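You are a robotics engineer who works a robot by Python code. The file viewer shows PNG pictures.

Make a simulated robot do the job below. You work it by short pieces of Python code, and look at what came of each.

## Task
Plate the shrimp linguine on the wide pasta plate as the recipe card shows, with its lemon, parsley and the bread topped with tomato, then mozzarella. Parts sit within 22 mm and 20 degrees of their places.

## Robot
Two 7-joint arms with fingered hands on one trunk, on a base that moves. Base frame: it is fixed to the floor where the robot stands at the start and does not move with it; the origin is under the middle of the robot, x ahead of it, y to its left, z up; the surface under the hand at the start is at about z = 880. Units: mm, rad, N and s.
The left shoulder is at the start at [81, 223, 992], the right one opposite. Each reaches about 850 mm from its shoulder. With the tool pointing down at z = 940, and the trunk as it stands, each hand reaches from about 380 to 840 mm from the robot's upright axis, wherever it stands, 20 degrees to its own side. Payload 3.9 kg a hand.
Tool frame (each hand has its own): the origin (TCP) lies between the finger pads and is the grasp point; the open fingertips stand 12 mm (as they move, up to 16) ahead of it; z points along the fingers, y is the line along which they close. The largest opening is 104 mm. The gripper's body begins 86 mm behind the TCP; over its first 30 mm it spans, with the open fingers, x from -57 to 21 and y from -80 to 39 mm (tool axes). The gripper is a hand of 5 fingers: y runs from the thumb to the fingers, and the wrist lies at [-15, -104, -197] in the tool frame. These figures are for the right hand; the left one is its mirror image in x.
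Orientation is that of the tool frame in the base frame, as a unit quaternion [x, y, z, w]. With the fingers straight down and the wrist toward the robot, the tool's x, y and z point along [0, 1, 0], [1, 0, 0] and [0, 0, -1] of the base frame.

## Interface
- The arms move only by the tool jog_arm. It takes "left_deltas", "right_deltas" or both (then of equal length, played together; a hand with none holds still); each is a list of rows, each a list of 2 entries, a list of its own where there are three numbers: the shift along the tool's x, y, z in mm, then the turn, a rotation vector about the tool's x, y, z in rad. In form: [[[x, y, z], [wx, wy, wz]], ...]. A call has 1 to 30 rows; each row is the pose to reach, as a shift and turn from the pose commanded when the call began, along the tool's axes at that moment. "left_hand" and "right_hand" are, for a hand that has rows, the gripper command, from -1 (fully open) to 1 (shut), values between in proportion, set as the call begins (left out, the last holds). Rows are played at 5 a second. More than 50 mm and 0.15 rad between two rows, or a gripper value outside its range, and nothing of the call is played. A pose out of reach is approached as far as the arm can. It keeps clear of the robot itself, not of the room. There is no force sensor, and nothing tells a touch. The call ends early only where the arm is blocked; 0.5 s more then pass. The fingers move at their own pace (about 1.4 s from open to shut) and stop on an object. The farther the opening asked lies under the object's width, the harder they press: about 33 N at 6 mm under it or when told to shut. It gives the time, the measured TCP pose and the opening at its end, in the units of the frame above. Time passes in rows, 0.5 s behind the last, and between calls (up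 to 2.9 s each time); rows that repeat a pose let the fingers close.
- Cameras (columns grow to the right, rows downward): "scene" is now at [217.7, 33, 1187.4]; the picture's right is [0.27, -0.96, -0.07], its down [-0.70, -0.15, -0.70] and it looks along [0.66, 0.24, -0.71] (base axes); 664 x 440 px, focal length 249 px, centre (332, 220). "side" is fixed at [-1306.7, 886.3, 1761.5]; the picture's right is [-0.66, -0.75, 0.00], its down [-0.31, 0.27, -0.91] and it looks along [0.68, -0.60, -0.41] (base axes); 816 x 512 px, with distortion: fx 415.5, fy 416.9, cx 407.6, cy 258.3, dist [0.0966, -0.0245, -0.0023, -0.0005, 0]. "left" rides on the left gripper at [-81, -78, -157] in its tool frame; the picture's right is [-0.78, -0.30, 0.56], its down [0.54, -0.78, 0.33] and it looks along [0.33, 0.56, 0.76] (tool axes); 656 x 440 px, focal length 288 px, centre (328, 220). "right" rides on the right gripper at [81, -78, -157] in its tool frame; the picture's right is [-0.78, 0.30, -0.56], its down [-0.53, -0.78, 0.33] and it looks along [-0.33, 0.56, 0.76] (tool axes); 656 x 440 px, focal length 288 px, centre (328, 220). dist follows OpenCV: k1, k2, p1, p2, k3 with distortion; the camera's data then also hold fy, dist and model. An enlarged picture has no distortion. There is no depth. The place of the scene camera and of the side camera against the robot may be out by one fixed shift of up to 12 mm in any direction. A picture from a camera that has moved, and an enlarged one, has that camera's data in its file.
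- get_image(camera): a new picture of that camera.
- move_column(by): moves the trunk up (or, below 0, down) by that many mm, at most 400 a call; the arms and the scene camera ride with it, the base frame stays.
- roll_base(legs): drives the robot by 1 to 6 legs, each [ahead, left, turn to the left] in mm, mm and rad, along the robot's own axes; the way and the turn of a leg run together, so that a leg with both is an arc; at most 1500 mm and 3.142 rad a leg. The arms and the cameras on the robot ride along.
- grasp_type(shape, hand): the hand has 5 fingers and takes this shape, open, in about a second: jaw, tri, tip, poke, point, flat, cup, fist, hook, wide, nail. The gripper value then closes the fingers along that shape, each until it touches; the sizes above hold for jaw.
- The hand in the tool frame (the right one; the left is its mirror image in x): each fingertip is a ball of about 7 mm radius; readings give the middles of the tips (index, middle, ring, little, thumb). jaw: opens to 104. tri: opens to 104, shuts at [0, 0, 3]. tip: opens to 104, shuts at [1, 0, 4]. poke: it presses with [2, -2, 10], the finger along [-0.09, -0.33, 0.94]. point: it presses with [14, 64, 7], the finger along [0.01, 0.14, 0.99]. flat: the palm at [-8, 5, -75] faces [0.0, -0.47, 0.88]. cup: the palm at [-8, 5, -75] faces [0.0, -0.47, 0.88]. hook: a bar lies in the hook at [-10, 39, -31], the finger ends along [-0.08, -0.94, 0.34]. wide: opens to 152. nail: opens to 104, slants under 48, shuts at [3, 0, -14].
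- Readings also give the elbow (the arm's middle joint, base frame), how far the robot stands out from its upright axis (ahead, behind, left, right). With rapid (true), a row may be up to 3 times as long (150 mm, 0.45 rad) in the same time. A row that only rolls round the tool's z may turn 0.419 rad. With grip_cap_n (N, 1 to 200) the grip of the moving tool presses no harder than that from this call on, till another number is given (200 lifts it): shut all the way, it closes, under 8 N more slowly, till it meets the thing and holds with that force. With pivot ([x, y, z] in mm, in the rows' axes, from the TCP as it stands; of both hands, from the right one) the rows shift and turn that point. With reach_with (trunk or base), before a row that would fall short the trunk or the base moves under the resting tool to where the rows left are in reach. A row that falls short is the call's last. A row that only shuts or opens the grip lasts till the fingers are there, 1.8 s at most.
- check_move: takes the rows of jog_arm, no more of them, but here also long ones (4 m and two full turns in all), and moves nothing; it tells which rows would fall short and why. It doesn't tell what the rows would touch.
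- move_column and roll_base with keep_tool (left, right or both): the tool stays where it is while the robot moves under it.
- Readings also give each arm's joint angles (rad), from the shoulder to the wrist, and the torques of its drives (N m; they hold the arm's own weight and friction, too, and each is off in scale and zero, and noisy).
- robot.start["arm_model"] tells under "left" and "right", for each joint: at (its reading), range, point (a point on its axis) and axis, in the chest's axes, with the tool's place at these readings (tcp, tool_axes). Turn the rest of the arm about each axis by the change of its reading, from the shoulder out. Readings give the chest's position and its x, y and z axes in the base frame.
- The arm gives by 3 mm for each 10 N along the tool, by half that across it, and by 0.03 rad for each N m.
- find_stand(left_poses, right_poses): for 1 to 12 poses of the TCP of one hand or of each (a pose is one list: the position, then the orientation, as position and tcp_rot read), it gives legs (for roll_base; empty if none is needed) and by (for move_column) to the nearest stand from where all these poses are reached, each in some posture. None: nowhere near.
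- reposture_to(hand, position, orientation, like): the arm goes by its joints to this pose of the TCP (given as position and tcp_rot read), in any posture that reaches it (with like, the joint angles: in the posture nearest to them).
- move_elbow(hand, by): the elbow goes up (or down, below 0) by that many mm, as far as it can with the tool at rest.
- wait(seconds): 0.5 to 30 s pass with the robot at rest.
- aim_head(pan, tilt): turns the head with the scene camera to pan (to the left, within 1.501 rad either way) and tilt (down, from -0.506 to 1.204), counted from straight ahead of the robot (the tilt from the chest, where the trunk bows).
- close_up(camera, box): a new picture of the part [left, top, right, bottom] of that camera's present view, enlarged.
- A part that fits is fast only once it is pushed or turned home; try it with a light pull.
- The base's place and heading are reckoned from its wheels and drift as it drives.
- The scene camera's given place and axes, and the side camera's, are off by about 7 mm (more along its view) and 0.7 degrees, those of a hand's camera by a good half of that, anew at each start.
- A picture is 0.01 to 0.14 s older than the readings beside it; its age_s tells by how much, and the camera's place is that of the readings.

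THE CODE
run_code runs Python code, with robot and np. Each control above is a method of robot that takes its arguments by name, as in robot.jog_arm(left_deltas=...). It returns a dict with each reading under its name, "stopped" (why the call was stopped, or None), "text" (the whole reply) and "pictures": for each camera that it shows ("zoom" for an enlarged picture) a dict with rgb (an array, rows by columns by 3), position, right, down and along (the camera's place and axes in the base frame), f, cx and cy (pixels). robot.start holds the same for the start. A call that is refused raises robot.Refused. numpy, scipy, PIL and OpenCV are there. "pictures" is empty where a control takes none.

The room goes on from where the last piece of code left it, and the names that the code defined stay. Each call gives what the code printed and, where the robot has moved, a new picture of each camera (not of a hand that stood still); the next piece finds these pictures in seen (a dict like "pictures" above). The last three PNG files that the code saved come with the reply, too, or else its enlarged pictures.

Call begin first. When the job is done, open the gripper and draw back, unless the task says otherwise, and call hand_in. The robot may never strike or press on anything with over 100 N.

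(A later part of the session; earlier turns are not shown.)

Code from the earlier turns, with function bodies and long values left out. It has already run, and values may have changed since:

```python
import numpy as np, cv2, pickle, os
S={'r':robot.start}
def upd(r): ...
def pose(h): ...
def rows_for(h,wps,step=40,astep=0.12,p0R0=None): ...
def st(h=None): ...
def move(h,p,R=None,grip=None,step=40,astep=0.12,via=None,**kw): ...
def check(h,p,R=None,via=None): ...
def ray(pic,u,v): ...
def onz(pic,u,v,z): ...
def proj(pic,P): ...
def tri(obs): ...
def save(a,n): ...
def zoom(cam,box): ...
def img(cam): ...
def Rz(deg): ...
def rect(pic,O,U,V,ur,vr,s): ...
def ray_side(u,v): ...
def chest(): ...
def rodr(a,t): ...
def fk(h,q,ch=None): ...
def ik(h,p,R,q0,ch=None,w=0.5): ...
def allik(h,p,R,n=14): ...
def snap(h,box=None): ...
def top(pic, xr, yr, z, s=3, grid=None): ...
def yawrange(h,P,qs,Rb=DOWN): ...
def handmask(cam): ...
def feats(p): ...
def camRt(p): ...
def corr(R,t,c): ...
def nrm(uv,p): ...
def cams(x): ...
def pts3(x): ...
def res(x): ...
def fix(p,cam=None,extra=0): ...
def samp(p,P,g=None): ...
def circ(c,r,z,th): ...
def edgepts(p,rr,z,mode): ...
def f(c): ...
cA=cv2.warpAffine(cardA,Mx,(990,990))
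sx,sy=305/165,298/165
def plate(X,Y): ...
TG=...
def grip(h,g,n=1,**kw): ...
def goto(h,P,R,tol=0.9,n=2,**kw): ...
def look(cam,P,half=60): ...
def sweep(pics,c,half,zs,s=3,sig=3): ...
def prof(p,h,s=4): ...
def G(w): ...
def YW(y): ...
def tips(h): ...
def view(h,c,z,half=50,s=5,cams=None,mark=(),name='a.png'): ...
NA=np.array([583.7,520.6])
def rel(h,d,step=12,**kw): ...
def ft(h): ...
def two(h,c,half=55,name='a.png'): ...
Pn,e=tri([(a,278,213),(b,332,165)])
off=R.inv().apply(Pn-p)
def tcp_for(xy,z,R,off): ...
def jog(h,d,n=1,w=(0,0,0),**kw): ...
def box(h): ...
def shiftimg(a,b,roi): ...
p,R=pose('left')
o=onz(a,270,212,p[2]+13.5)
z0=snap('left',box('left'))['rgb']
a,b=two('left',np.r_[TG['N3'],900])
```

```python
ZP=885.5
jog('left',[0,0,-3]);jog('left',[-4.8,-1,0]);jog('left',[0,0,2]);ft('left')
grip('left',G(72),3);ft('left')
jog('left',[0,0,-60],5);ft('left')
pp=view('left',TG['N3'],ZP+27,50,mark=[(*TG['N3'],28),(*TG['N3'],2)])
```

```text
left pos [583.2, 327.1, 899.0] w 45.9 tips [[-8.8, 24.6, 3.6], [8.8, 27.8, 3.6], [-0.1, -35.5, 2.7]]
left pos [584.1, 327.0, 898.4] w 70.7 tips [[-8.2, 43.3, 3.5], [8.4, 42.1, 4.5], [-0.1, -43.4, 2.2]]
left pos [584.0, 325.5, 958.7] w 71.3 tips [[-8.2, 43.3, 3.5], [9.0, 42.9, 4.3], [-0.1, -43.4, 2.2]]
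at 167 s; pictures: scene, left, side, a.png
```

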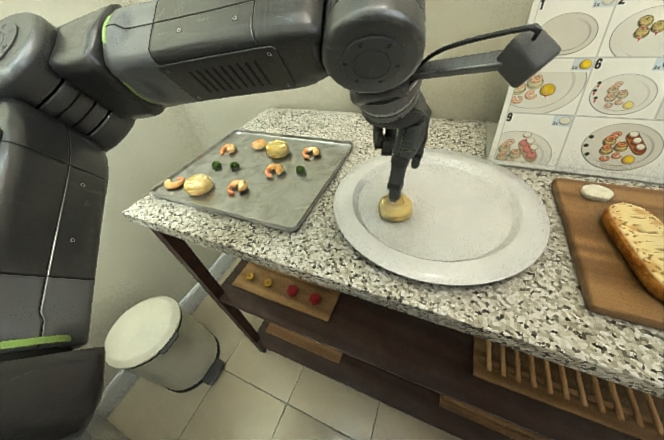

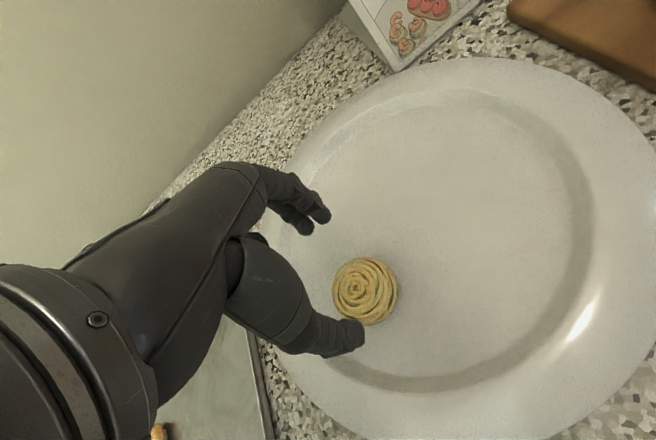

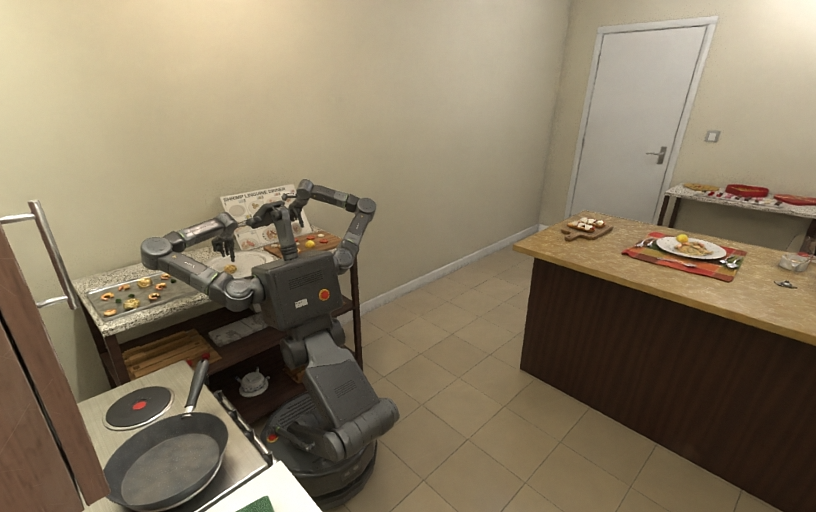

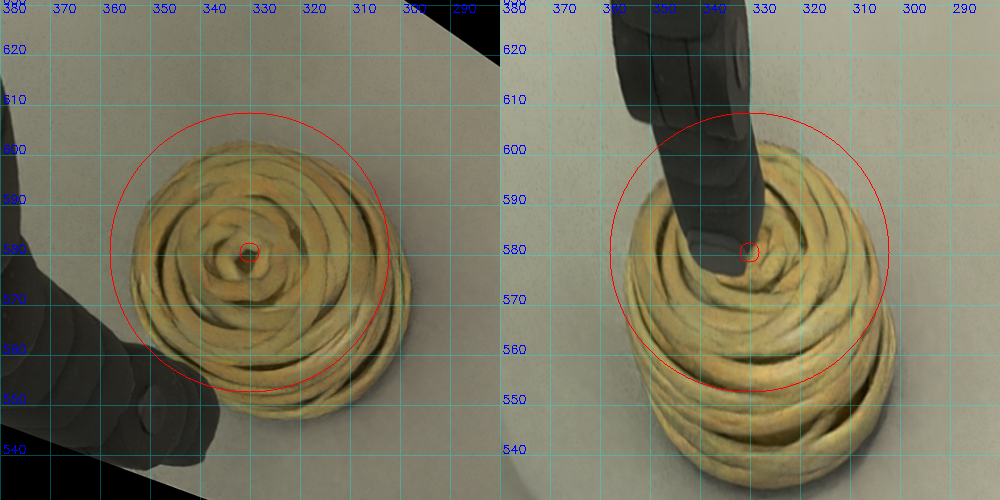

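```python
def above(h,xy,z,yaw,w,zt=985):
    p,R=pose(h);via=[]
    if np.linalg.norm(p[:2]-xy)>30:
        via=[(np.r_[p[:2],max(zt,p[2])],R),(np.r_[xy,max(zt,z)],YW(yaw))]
    r=goto(h,np.r_[xy,z],YW(yaw),via=via,step=35,astep=0.13,**({} if w is None else dict(grip=G(w))));ft(h);return r
def marks(h): T=tips(h);return [(*T[i,:2],7) for i in((0,1,4) if S['r'][h+'_shape']=='tri' else (0,4))]
NB=np.array([690,653.])
above('left',NB,960,0,76)
pp=view('left',NB,909.5,60,mark=[(*NB,28),(*NB,2)]+marks('left'))
```

```text
left pos [689.1, 655.4, 959.7] w 74.9 tips [[-7.7, 45.6, 4.6], [8.9, 45.5, 4.7], [-0.4, -45.7, 3.4]]
at 172 s; pictures: scene, left, side, a.png
```

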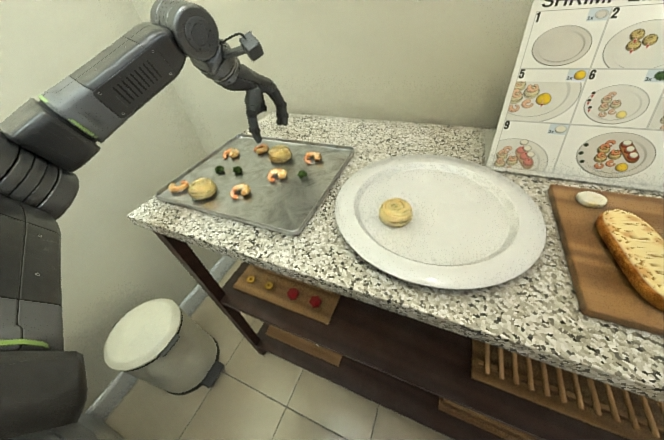

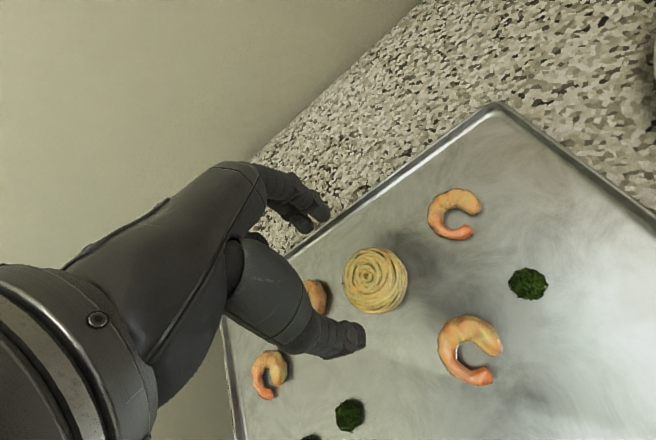

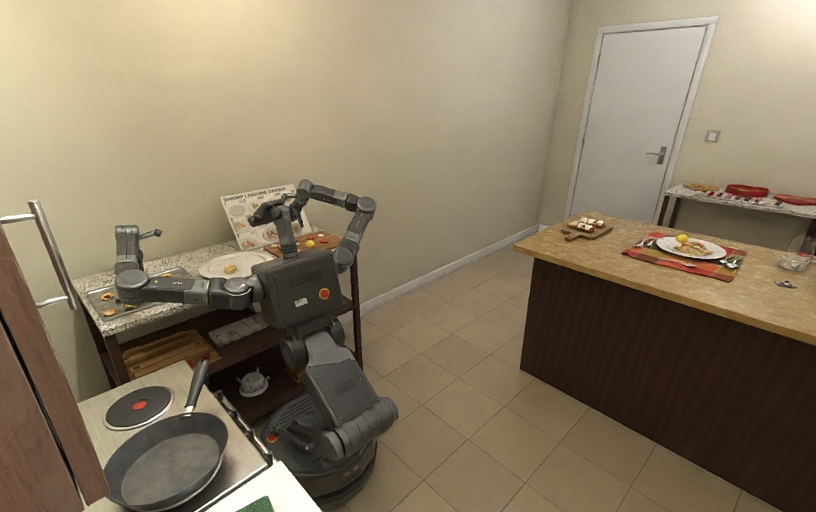

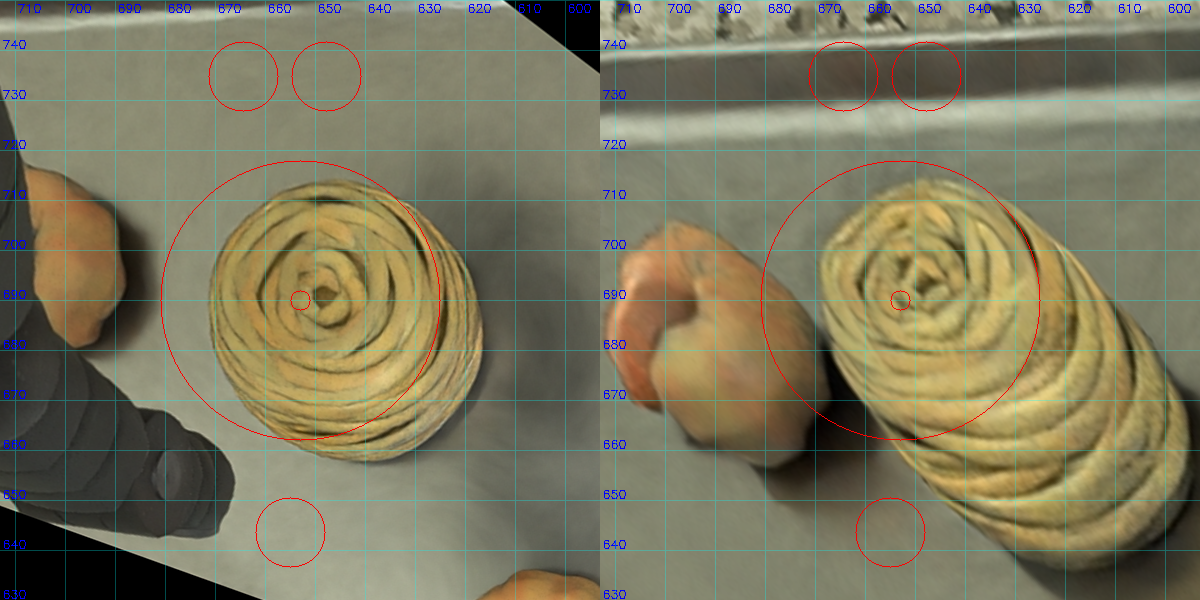

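```python
def pick(h,xy,zg,yaw,cap=6,lift=30,zpre=20):
    goto(h,np.r_[xy,zg+zpre],YW(yaw),step=15,tol=1.2)
    p,R=pose(h);t0=np.array(S['r'][h+'_joint torques'])
    move(h,np.r_[xy,zg],YW(yaw),step=7);ft(h);print('dtorque',np.array(S['r'][h+'_joint torques'])-t0)
    grip(h,1,3,grip_cap_n=cap);grip(h,1,2);ft(h)
    jog(h,[0,0,-lift],max(1,int(lift/8)));ft(h)
def inhand(h,dz,half=40,s=6,r=28,name='a.png'):
    # view in the tool frame on the plane dz above the TCP; up=+tool y, left=+tool x
    p,R=pose(h);M_=R.as_matrix();O=p-M_[:,2]*dz;out=[]
    for cam in(h,'scene'):
        pic=look(cam,O,half*1.15)
        a=rect(pic,O,-M_[:,0],M_[:,1],(-half,half),(-half,half),s);o=a.copy()
        for k in range(-half,half+1,10):
            u=(k+half)*s;c=(255,0,0) if k==0 else (0,255,255);cv2.line(o,(u,0),(u,2*half*s),c,1);cv2.line(o,(0,u),(2*half*s,u),c,1)
        cv2.circle(o,(half*s,half*s),int(r*s),(255,0,0),1)
        a=cv2.addWeighted(a,.6,o,.4,0)
        for k in range(-half,half+1,10):
            u=(k+half)*s;cv2.putText(a,str(-k),(u+2,12),0,.4,(0,0,255),1);cv2.putText(a,str(-k),(2,u-2),0,.4,(0,0,255),1)
        out.append(a)
        if cam=='scene': out.append(cv2.resize(pic['rgb'],(int(664*2*half*s/440),2*half*s)))
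    save(np.hstack(out),name)
NB=np.array([691,648.5])
pick('left',NB,896.5,0)
inhand('left',13)
```

```text
left pos [692.4, 647.8, 897.7] w 74.9 tips [[-7.7, 45.6, 4.6], [8.9, 45.5, 4.7], [-0.4, -45.7, 3.4]]
dtorque [-0.22  1.39 -0.12  0.55 -0.2   0.14  0.08]
left pos [692.3, 647.8, 898.1] w 47.4 tips [[-9.0, 29.9, 4.4], [8.8, 30.0, 3.7], [-0.4, -31.7, 2.8]]
left pos [692.2, 646.3, 928.9] w 47.4 tips [[-9.0, 29.9, 4.4], [8.8, 30.0, 3.7], [-0.4, -31.7, 2.8]]
at 178 s; pictures: scene, left, side, a.png
```

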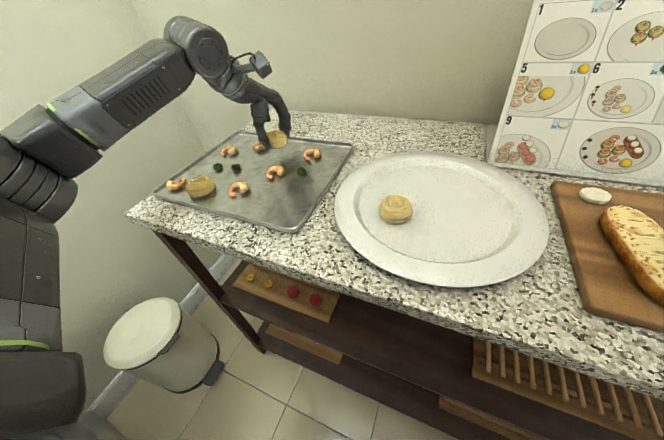

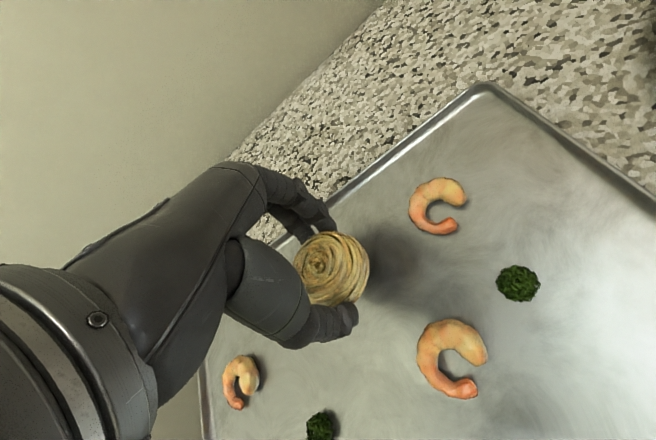

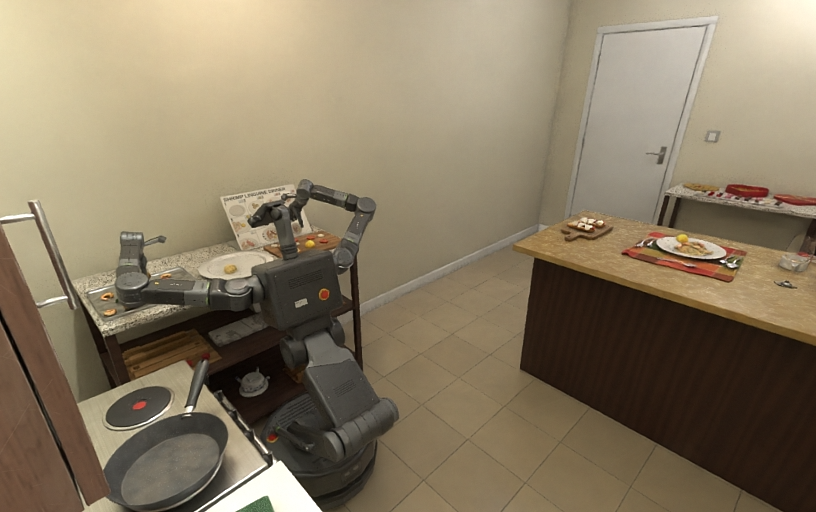

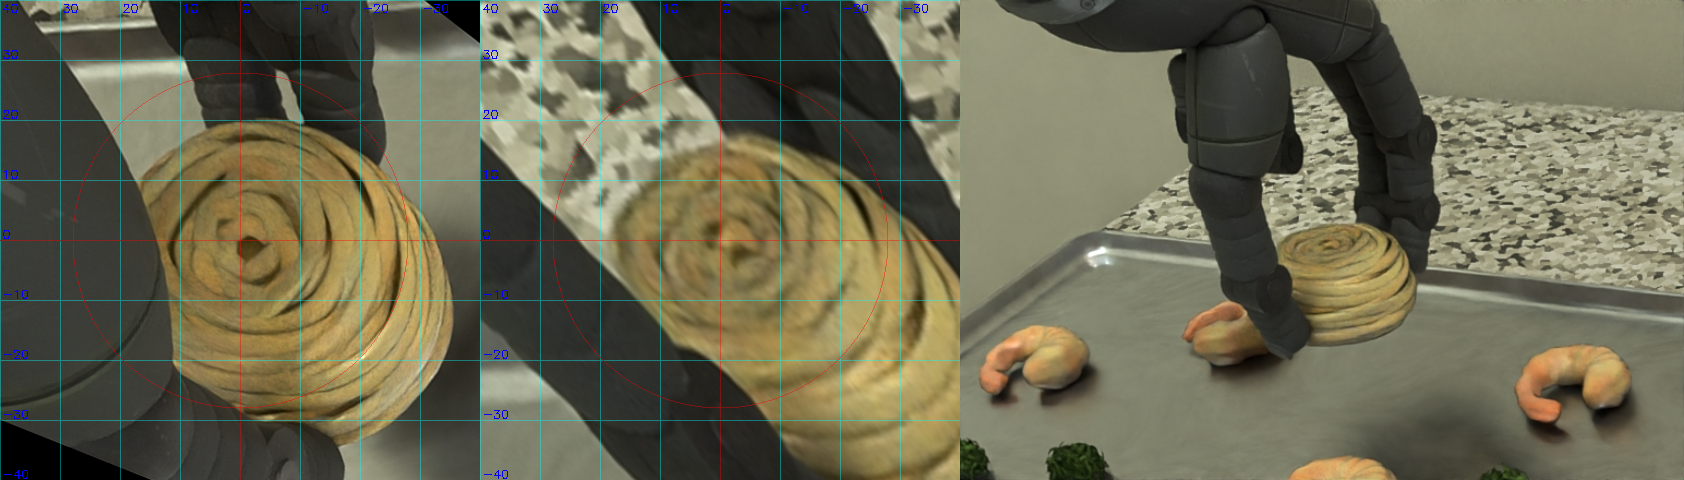

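```python
def jz(h):
    q=np.array(S['r'][h+'_joint angles']);p0=fk(h,q)[0]
    return np.array([(fk(h,q+1e-4*np.eye(7)[i])[0]-p0)[2]/1e-4/1000 for i in range(7)])
WT=1/np.array([.5,.6,.3,.25,.08,.06,.06])
def fz(h,t0):
    j=jz(h)*WT;d=(np.array(S['r'][h+'_joint torques'])-t0)*WT
    return -(j@d)/(j@j)
def lower(h,zmin,thr=1.2,dz=1.2):
    z=pose(h)[0][2];jog(h,[0,0,dz]);z-=dz;t0=np.array(S['r'][h+'_joint torques']);log=[]
    while z-dz>=zmin-0.3:
        jog(h,[0,0,dz]);z-=dz;F=fz(h,t0);log.append((round(z,1),round(float(pose(h)[0][2]),1),round(float(F),1)))
        if F>thr: break
    print('lower',[tuple(map(float,l)) for l in log])
def carry(h,xy,z,yaw,off=(0,0),zt=960,step=22):
    p,R0_=pose(h);R=YW(yaw);P=tcp_for(xy,z,R,off)
    wps=[(np.r_[p[:2],max(zt,p[2])],R0_),(np.r_[P[:2],max(zt,z)],R)]
    n=len(rows_for(h,wps,step,0.1))
    if n>30: step*=n/28
    r=move(h,wps[1][0],R,via=wps[:1],step=step,astep=0.1*max(1,n/28))
    if r['stopped']: return r
    r=goto(h,P,R,step=12,tol=1.2);ft(h);return r
def release(h,w,up=60):
    grip(h,G(w),3);ft(h);jog(h,[0,0,-12],2);jog(h,[0,0,-(up-12)],4)
carry('left',TG['N2'],906,20,(-1,-1))
lower('left',898)
two('left',np.r_[TG['N2'],900]);
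```

```text
left pos [622.8, 284.5, 906.3] w 47.5 tips [[-8.5, 29.6, 4.2], [8.8, 30.0, 3.7], [-0.2, -32.1, 3.3]]
lower [(903.9, 904.1, 0.0), (902.7, 902.3, -0.1), (901.5, 901.7, 0.3), (900.3, 901.5, 1.8)]
at 188 s; pictures: scene, left, side, a.png
```

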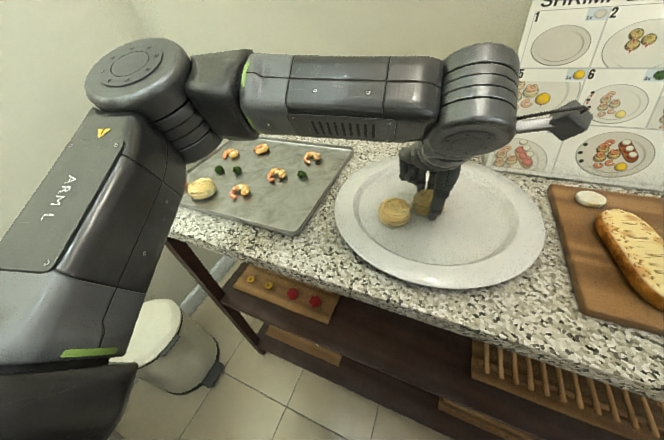

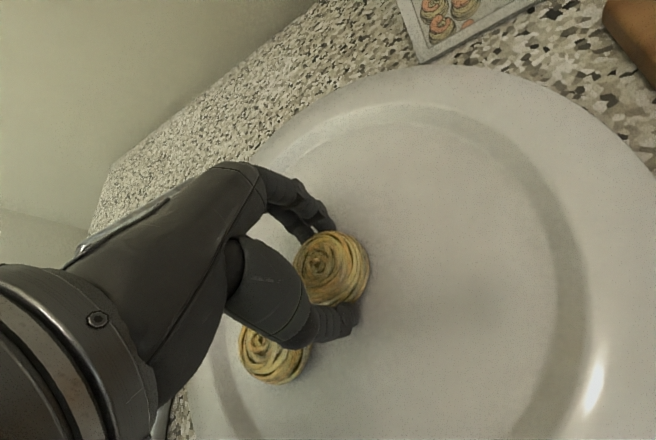

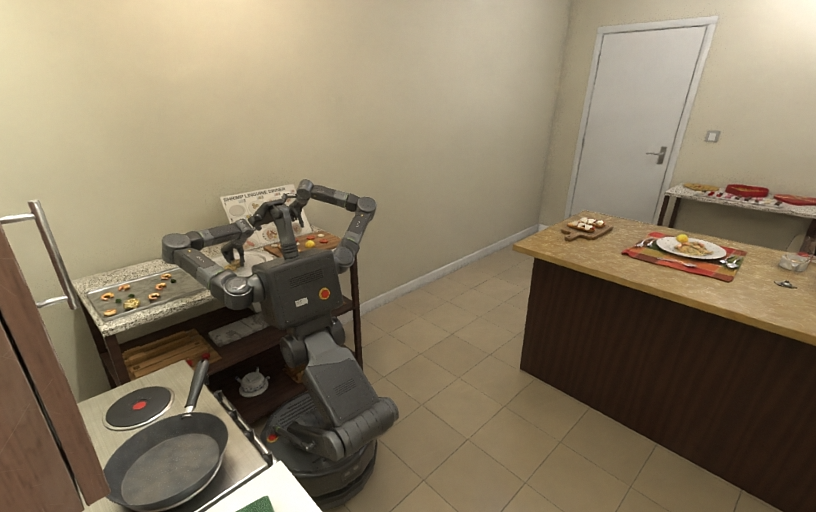

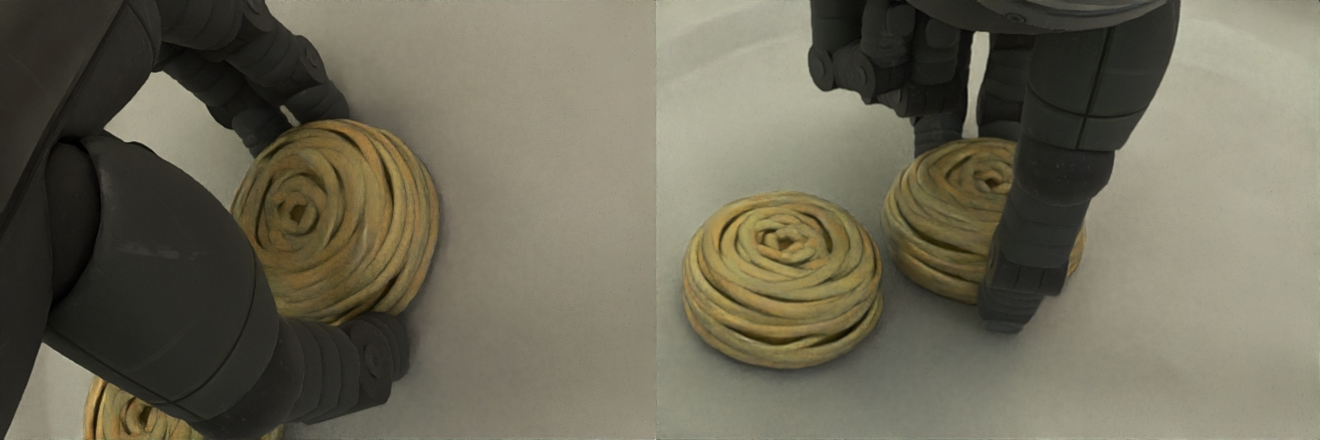

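```python
release('left',70)
view('left',TG['N2'],ZP+27,50,mark=[(*TG['N2'],28),(*TG['N2'],2)],name='b.png')
NC=np.array([518,733.])
above('left',NC,960,-50,74)
pp=view('left',NC,909.5,60,mark=[(*NC,28),(*NC,2)]+marks('left'))
```

```text
left pos [623.5, 284.7, 901.1] w 69.3 tips [[-9.1, 41.6, 3.8], [9.3, 42.4, 4.1], [-0.2, -43.1, 3.6]]
left pos [518.6, 732.7, 959.4] w 73.2 tips [[-9.5, 42.1, 4.3], [9.1, 44.2, 4.1], [-0.1, -45.6, 2.9]]
at 197 s; pictures: scene, left, side, b.png, a.png
```

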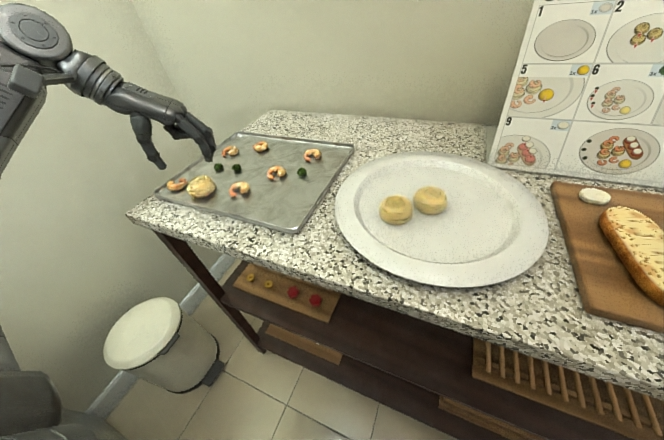

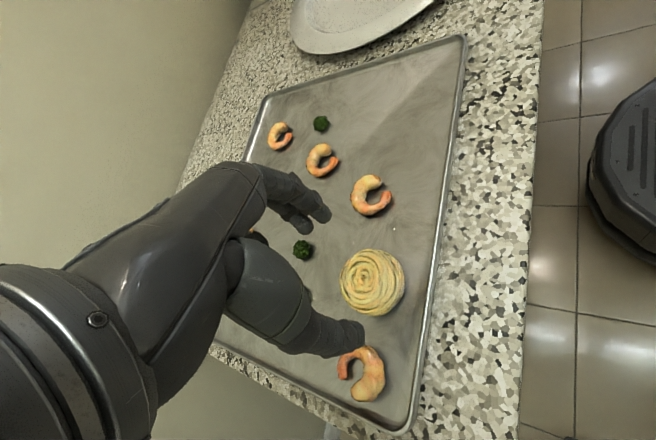

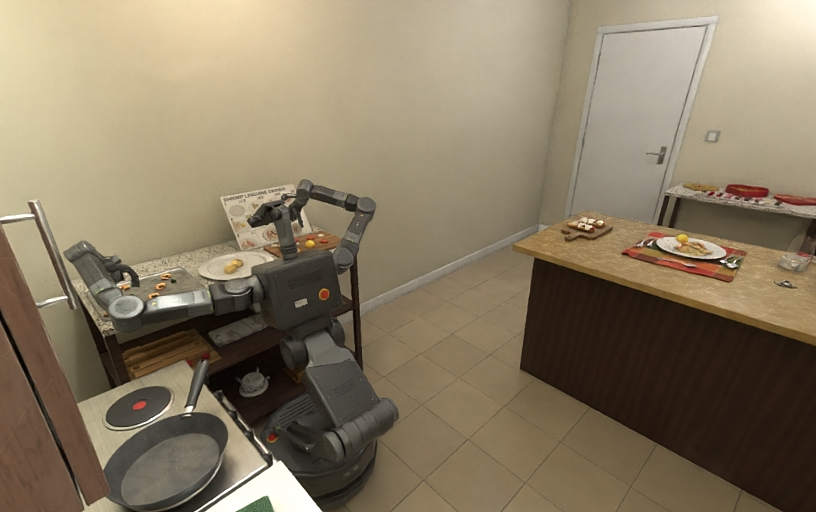

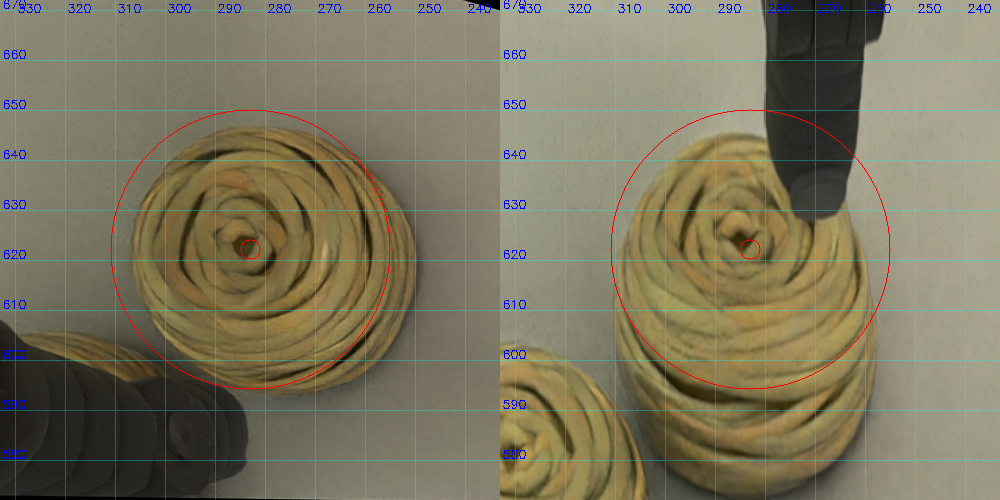

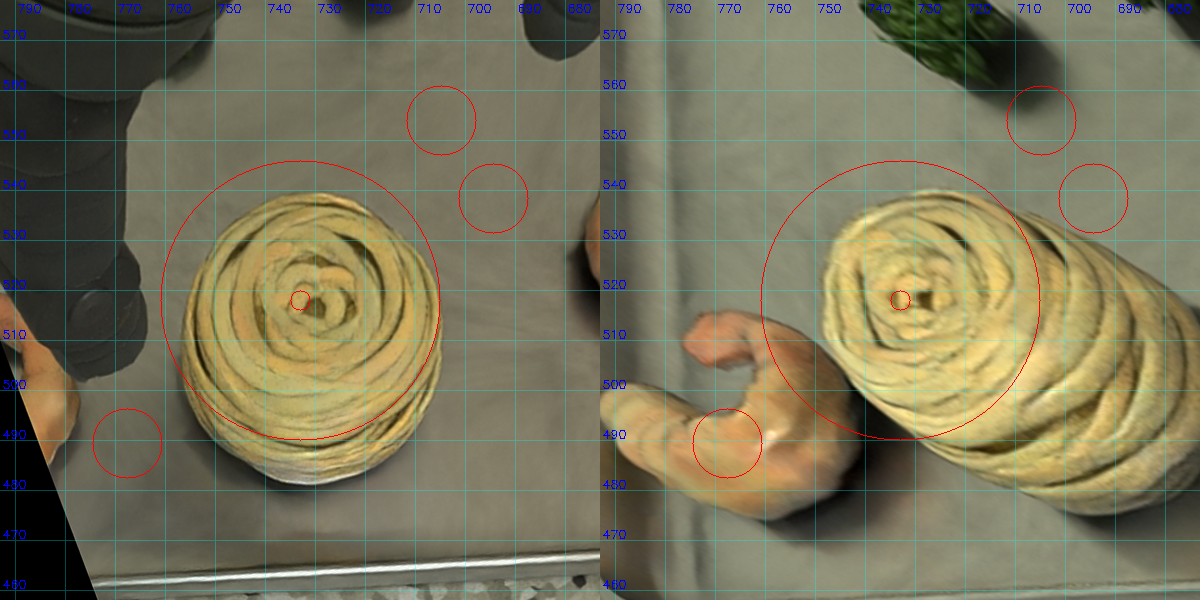

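```python
NC=np.array([517,730.])
pick('left',NC,896.5,-50)
inhand('left',13)
```

```text
left pos [516.7, 728.9, 897.8] w 73.2 tips [[-9.5, 42.1, 4.3], [9.1, 44.2, 4.1], [-0.1, -45.6, 2.9]]
dtorque [ 0.03  1.42  0.32  0.16  0.05  0.11 -0.01]
left pos [516.7, 729.3, 897.5] w 47.2 tips [[-9.3, 31.5, 3.8], [8.8, 30.1, 3.7], [0.1, -31.5, 2.8]]
left pos [516.7, 729.1, 927.0] w 47.2 tips [[-9.3, 31.5, 3.8], [8.8, 30.1, 3.7], [0.1, -31.5, 2.8]]
at 204 s; pictures: scene, left, side, a.png
```

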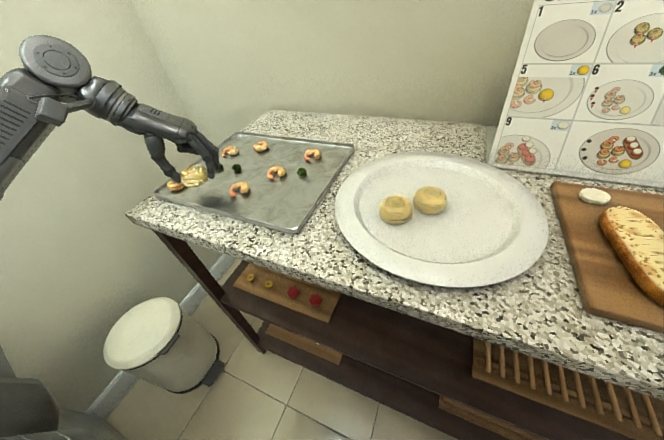

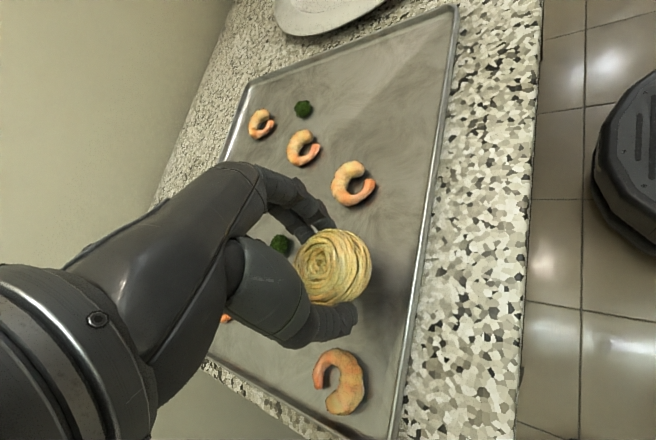

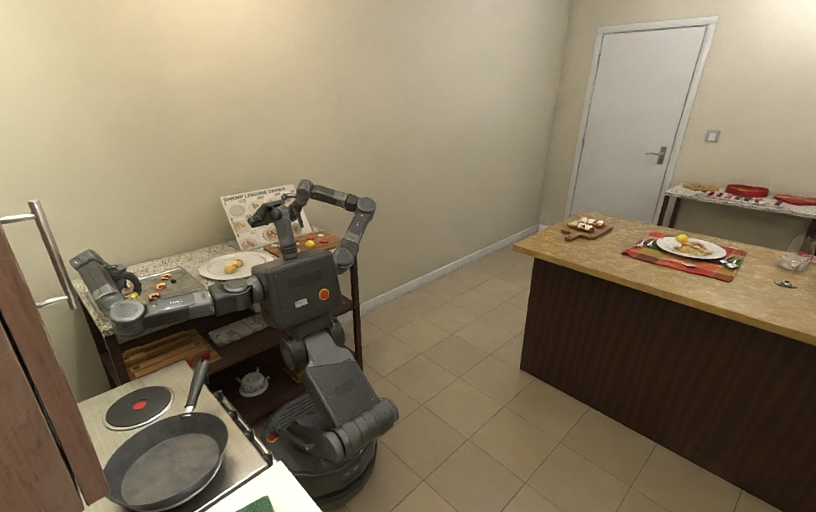

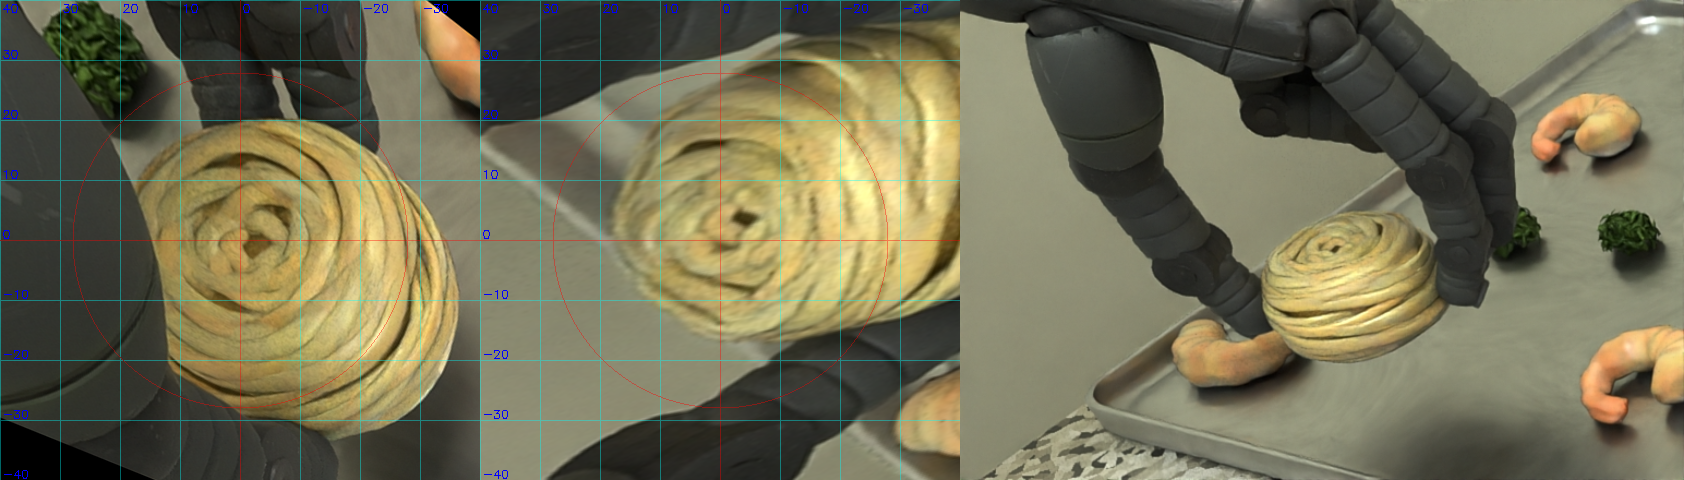

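```python
carry('left',TG['N1'],906,-44,(-1.5,0),zt=965)
lower('left',898)
two('left',np.r_[TG['N1'],900],name='b.png')
release('left',68,70)
pp=view('left',(615,320),ZP+27,75,4,mark=[(*TG[k],r_) for k in('N1','N2','N3') for r_ in(2,28)])
```

```text
left pos [643.4, 345.5, 905.4] w 47.1 tips [[-9.3, 31.5, 3.8], [8.8, 30.1, 3.7], [-0.9, -32.2, 2.7]]
lower [(903.0, 903.7, 0.1), (901.8, 902.1, 0.0), (900.6, 900.1, 0.5), (899.4, 899.1, 3.8)]
left pos [644.2, 346.0, 898.7] w 68.6 tips [[-8.7, 41.8, 4.0], [9.1, 41.6, 3.5], [0.7, -43.5, 2.8]]
at 218 s; pictures: scene, left, side, b.png, a.png
```

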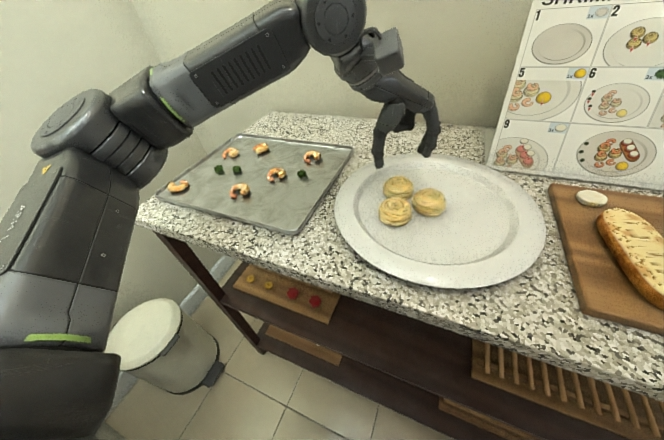

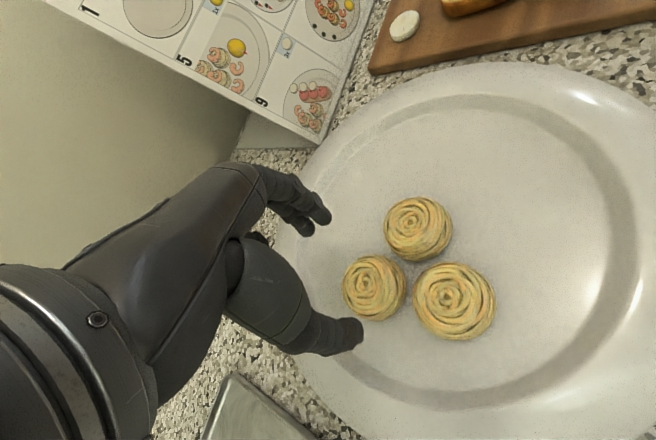

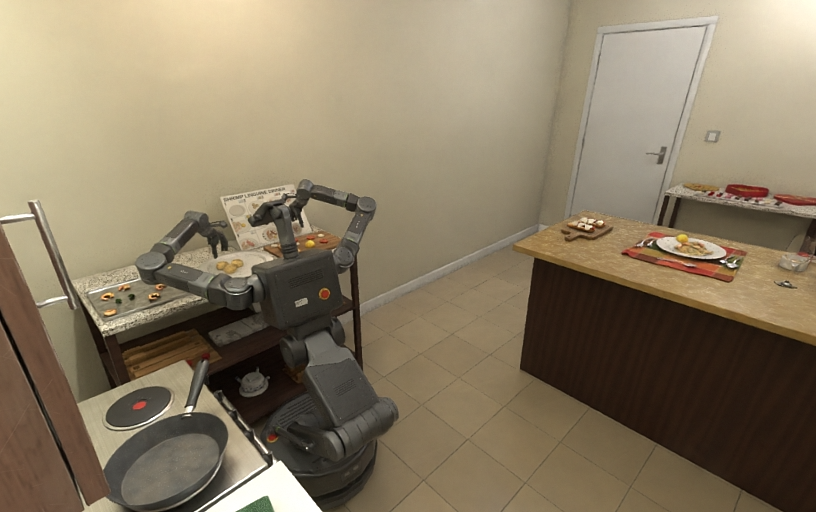

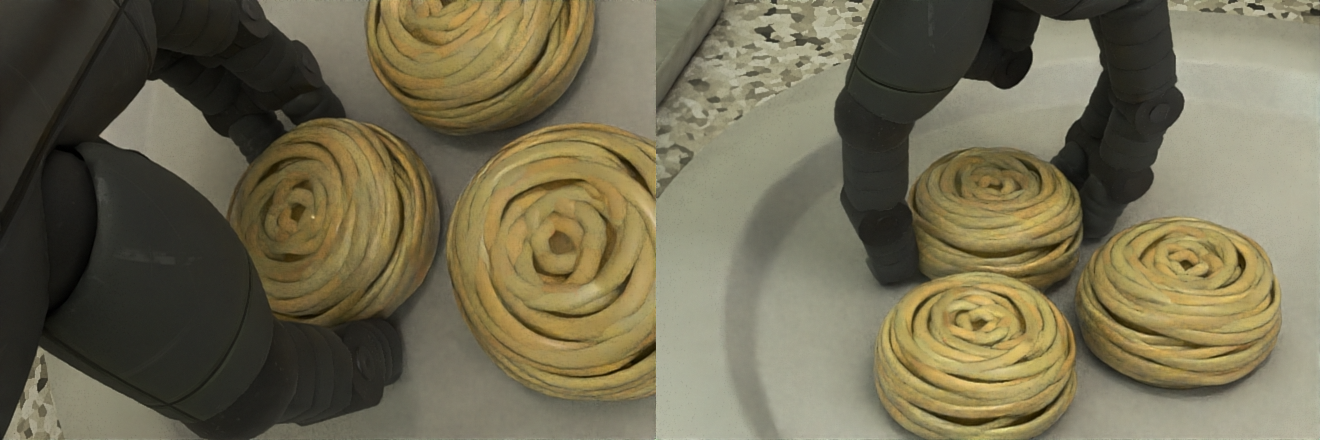

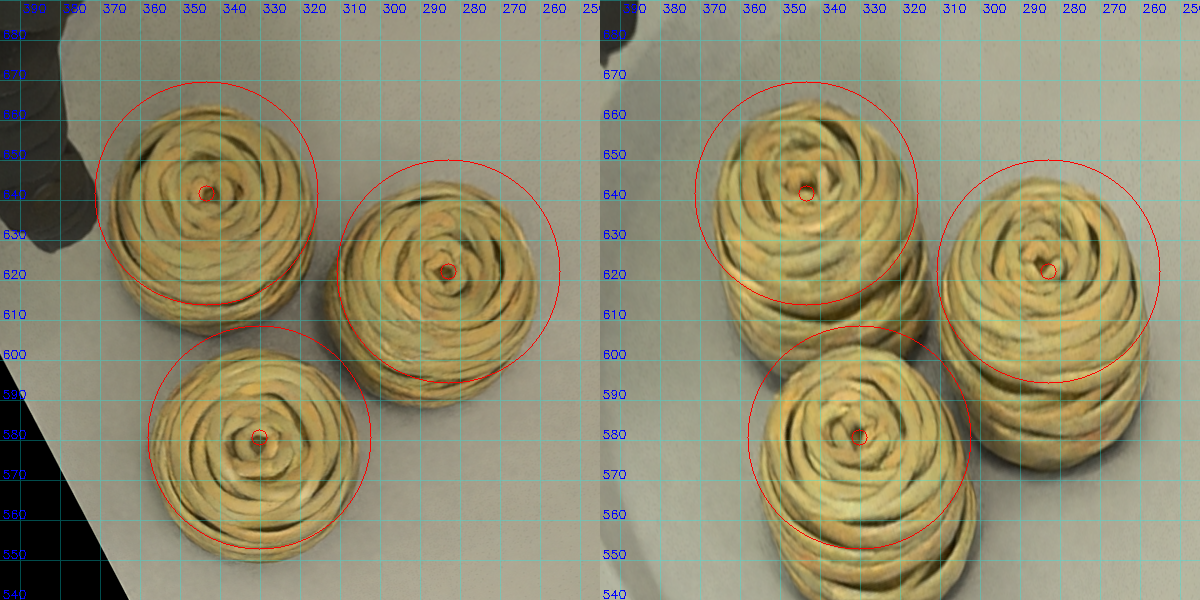

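```python
SH0=dict(A=(706,568),B=(620,611),C=(545,651),D=(706,722),E=(663,785),F=(513,800))
SP={}
above('left',np.array([640,715.]),1000,0,None,zt=1000);upd(robot.wait(seconds=0.5))
for k in 'BCF': SP[k]=look('left',(*SH0[k],889),35)
above('left',np.array([720,690.]),1000,0,None,zt=1000);upd(robot.wait(seconds=0.5))
for k in 'A': SP[k]=look('left',(*SH0[k],889),35)
rr=check('left',[690,800,1000],YW(10))
if 'every row is in reach' in rr['text']:
    above('left',np.array([690,800.]),1000,10,None,zt=1000);upd(robot.wait(seconds=0.5))
for k in 'DE': SP[k]=look('left',(*SH0[k],889),35)
def crop(p,c,z,half=30,s=6): return top(p,(c[0]-half,c[0]+half),(c[1]-half,c[1]+half),z,s)
def cardcrop(X_,Y_,half=30,s=6):
    gx,gy=np.meshgrid((np.arange(2*half*s)+.5)/s-half,(np.arange(2*half*s)+.5)/s-half)
    return cv2.remap(cA,(479+(gx-Y_)*sx).astype(np.float32),(574+(gy-X_)*sy).astype(np.float32),cv2.INTER_CUBIC)
CS=dict(N1=(21,59),N2=(-1,0),N3=(-40.7,48),T1=(76.7,50.7),T2=(-60,-8),T3=(-92.3,33))
real={k:crop(SP[k],SH0[k],889) for k in 'ABCDEF'};card={k:cardcrop(*v) for k,v in CS.items()}
save(np.vstack([np.hstack(list(real.values())[:3]),np.hstack(list(real.values())[3:])]),'a.png')
save(np.vstack([np.hstack(list(card.values())[:3]),np.hstack(list(card.values())[3:])]),'b.png')
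for k in 'ABCDEF': print(k,SP[k]['position'][:2]-SH0[k])
```

```text
left pos [639.0, 715.6, 999.8] w 68.8 tips [[-8.7, 41.8, 4.0], [8.7, 42.5, 4.2], [0.2, -42.3, 3.3]]
left pos [720.4, 689.5, 1000.3] w 68.8 tips [[-8.7, 41.8, 4.0], [8.7, 42.5, 4.2], [0.2, -42.3, 3.3]]
every row is in reach
left fingertips at the last pose, as now bent (base frame): [[734.0, 800.0, 994.0], [731.0, 817.0, 994.0], [680.0, 824.0, 1053.0], [677.0, 835.0, 1060.0], [650.0, 793.0, 995.0]]
left pos [691.1, 800.5, 999.4] w 68.8 tips [[-8.7, 41.8, 4.0], [8.7, 42.5, 4.2], [0.2, -42.3, 3.3]]
A [-70.58  38.49]
B [-64.18  21.03]
C [ 10.82 -18.97]
D [-83.47 -15.92]
E [-40.47 -78.92]
F [  42.82 -167.97]
at 230 s; pictures: scene, left, side, a.png, b.png
```

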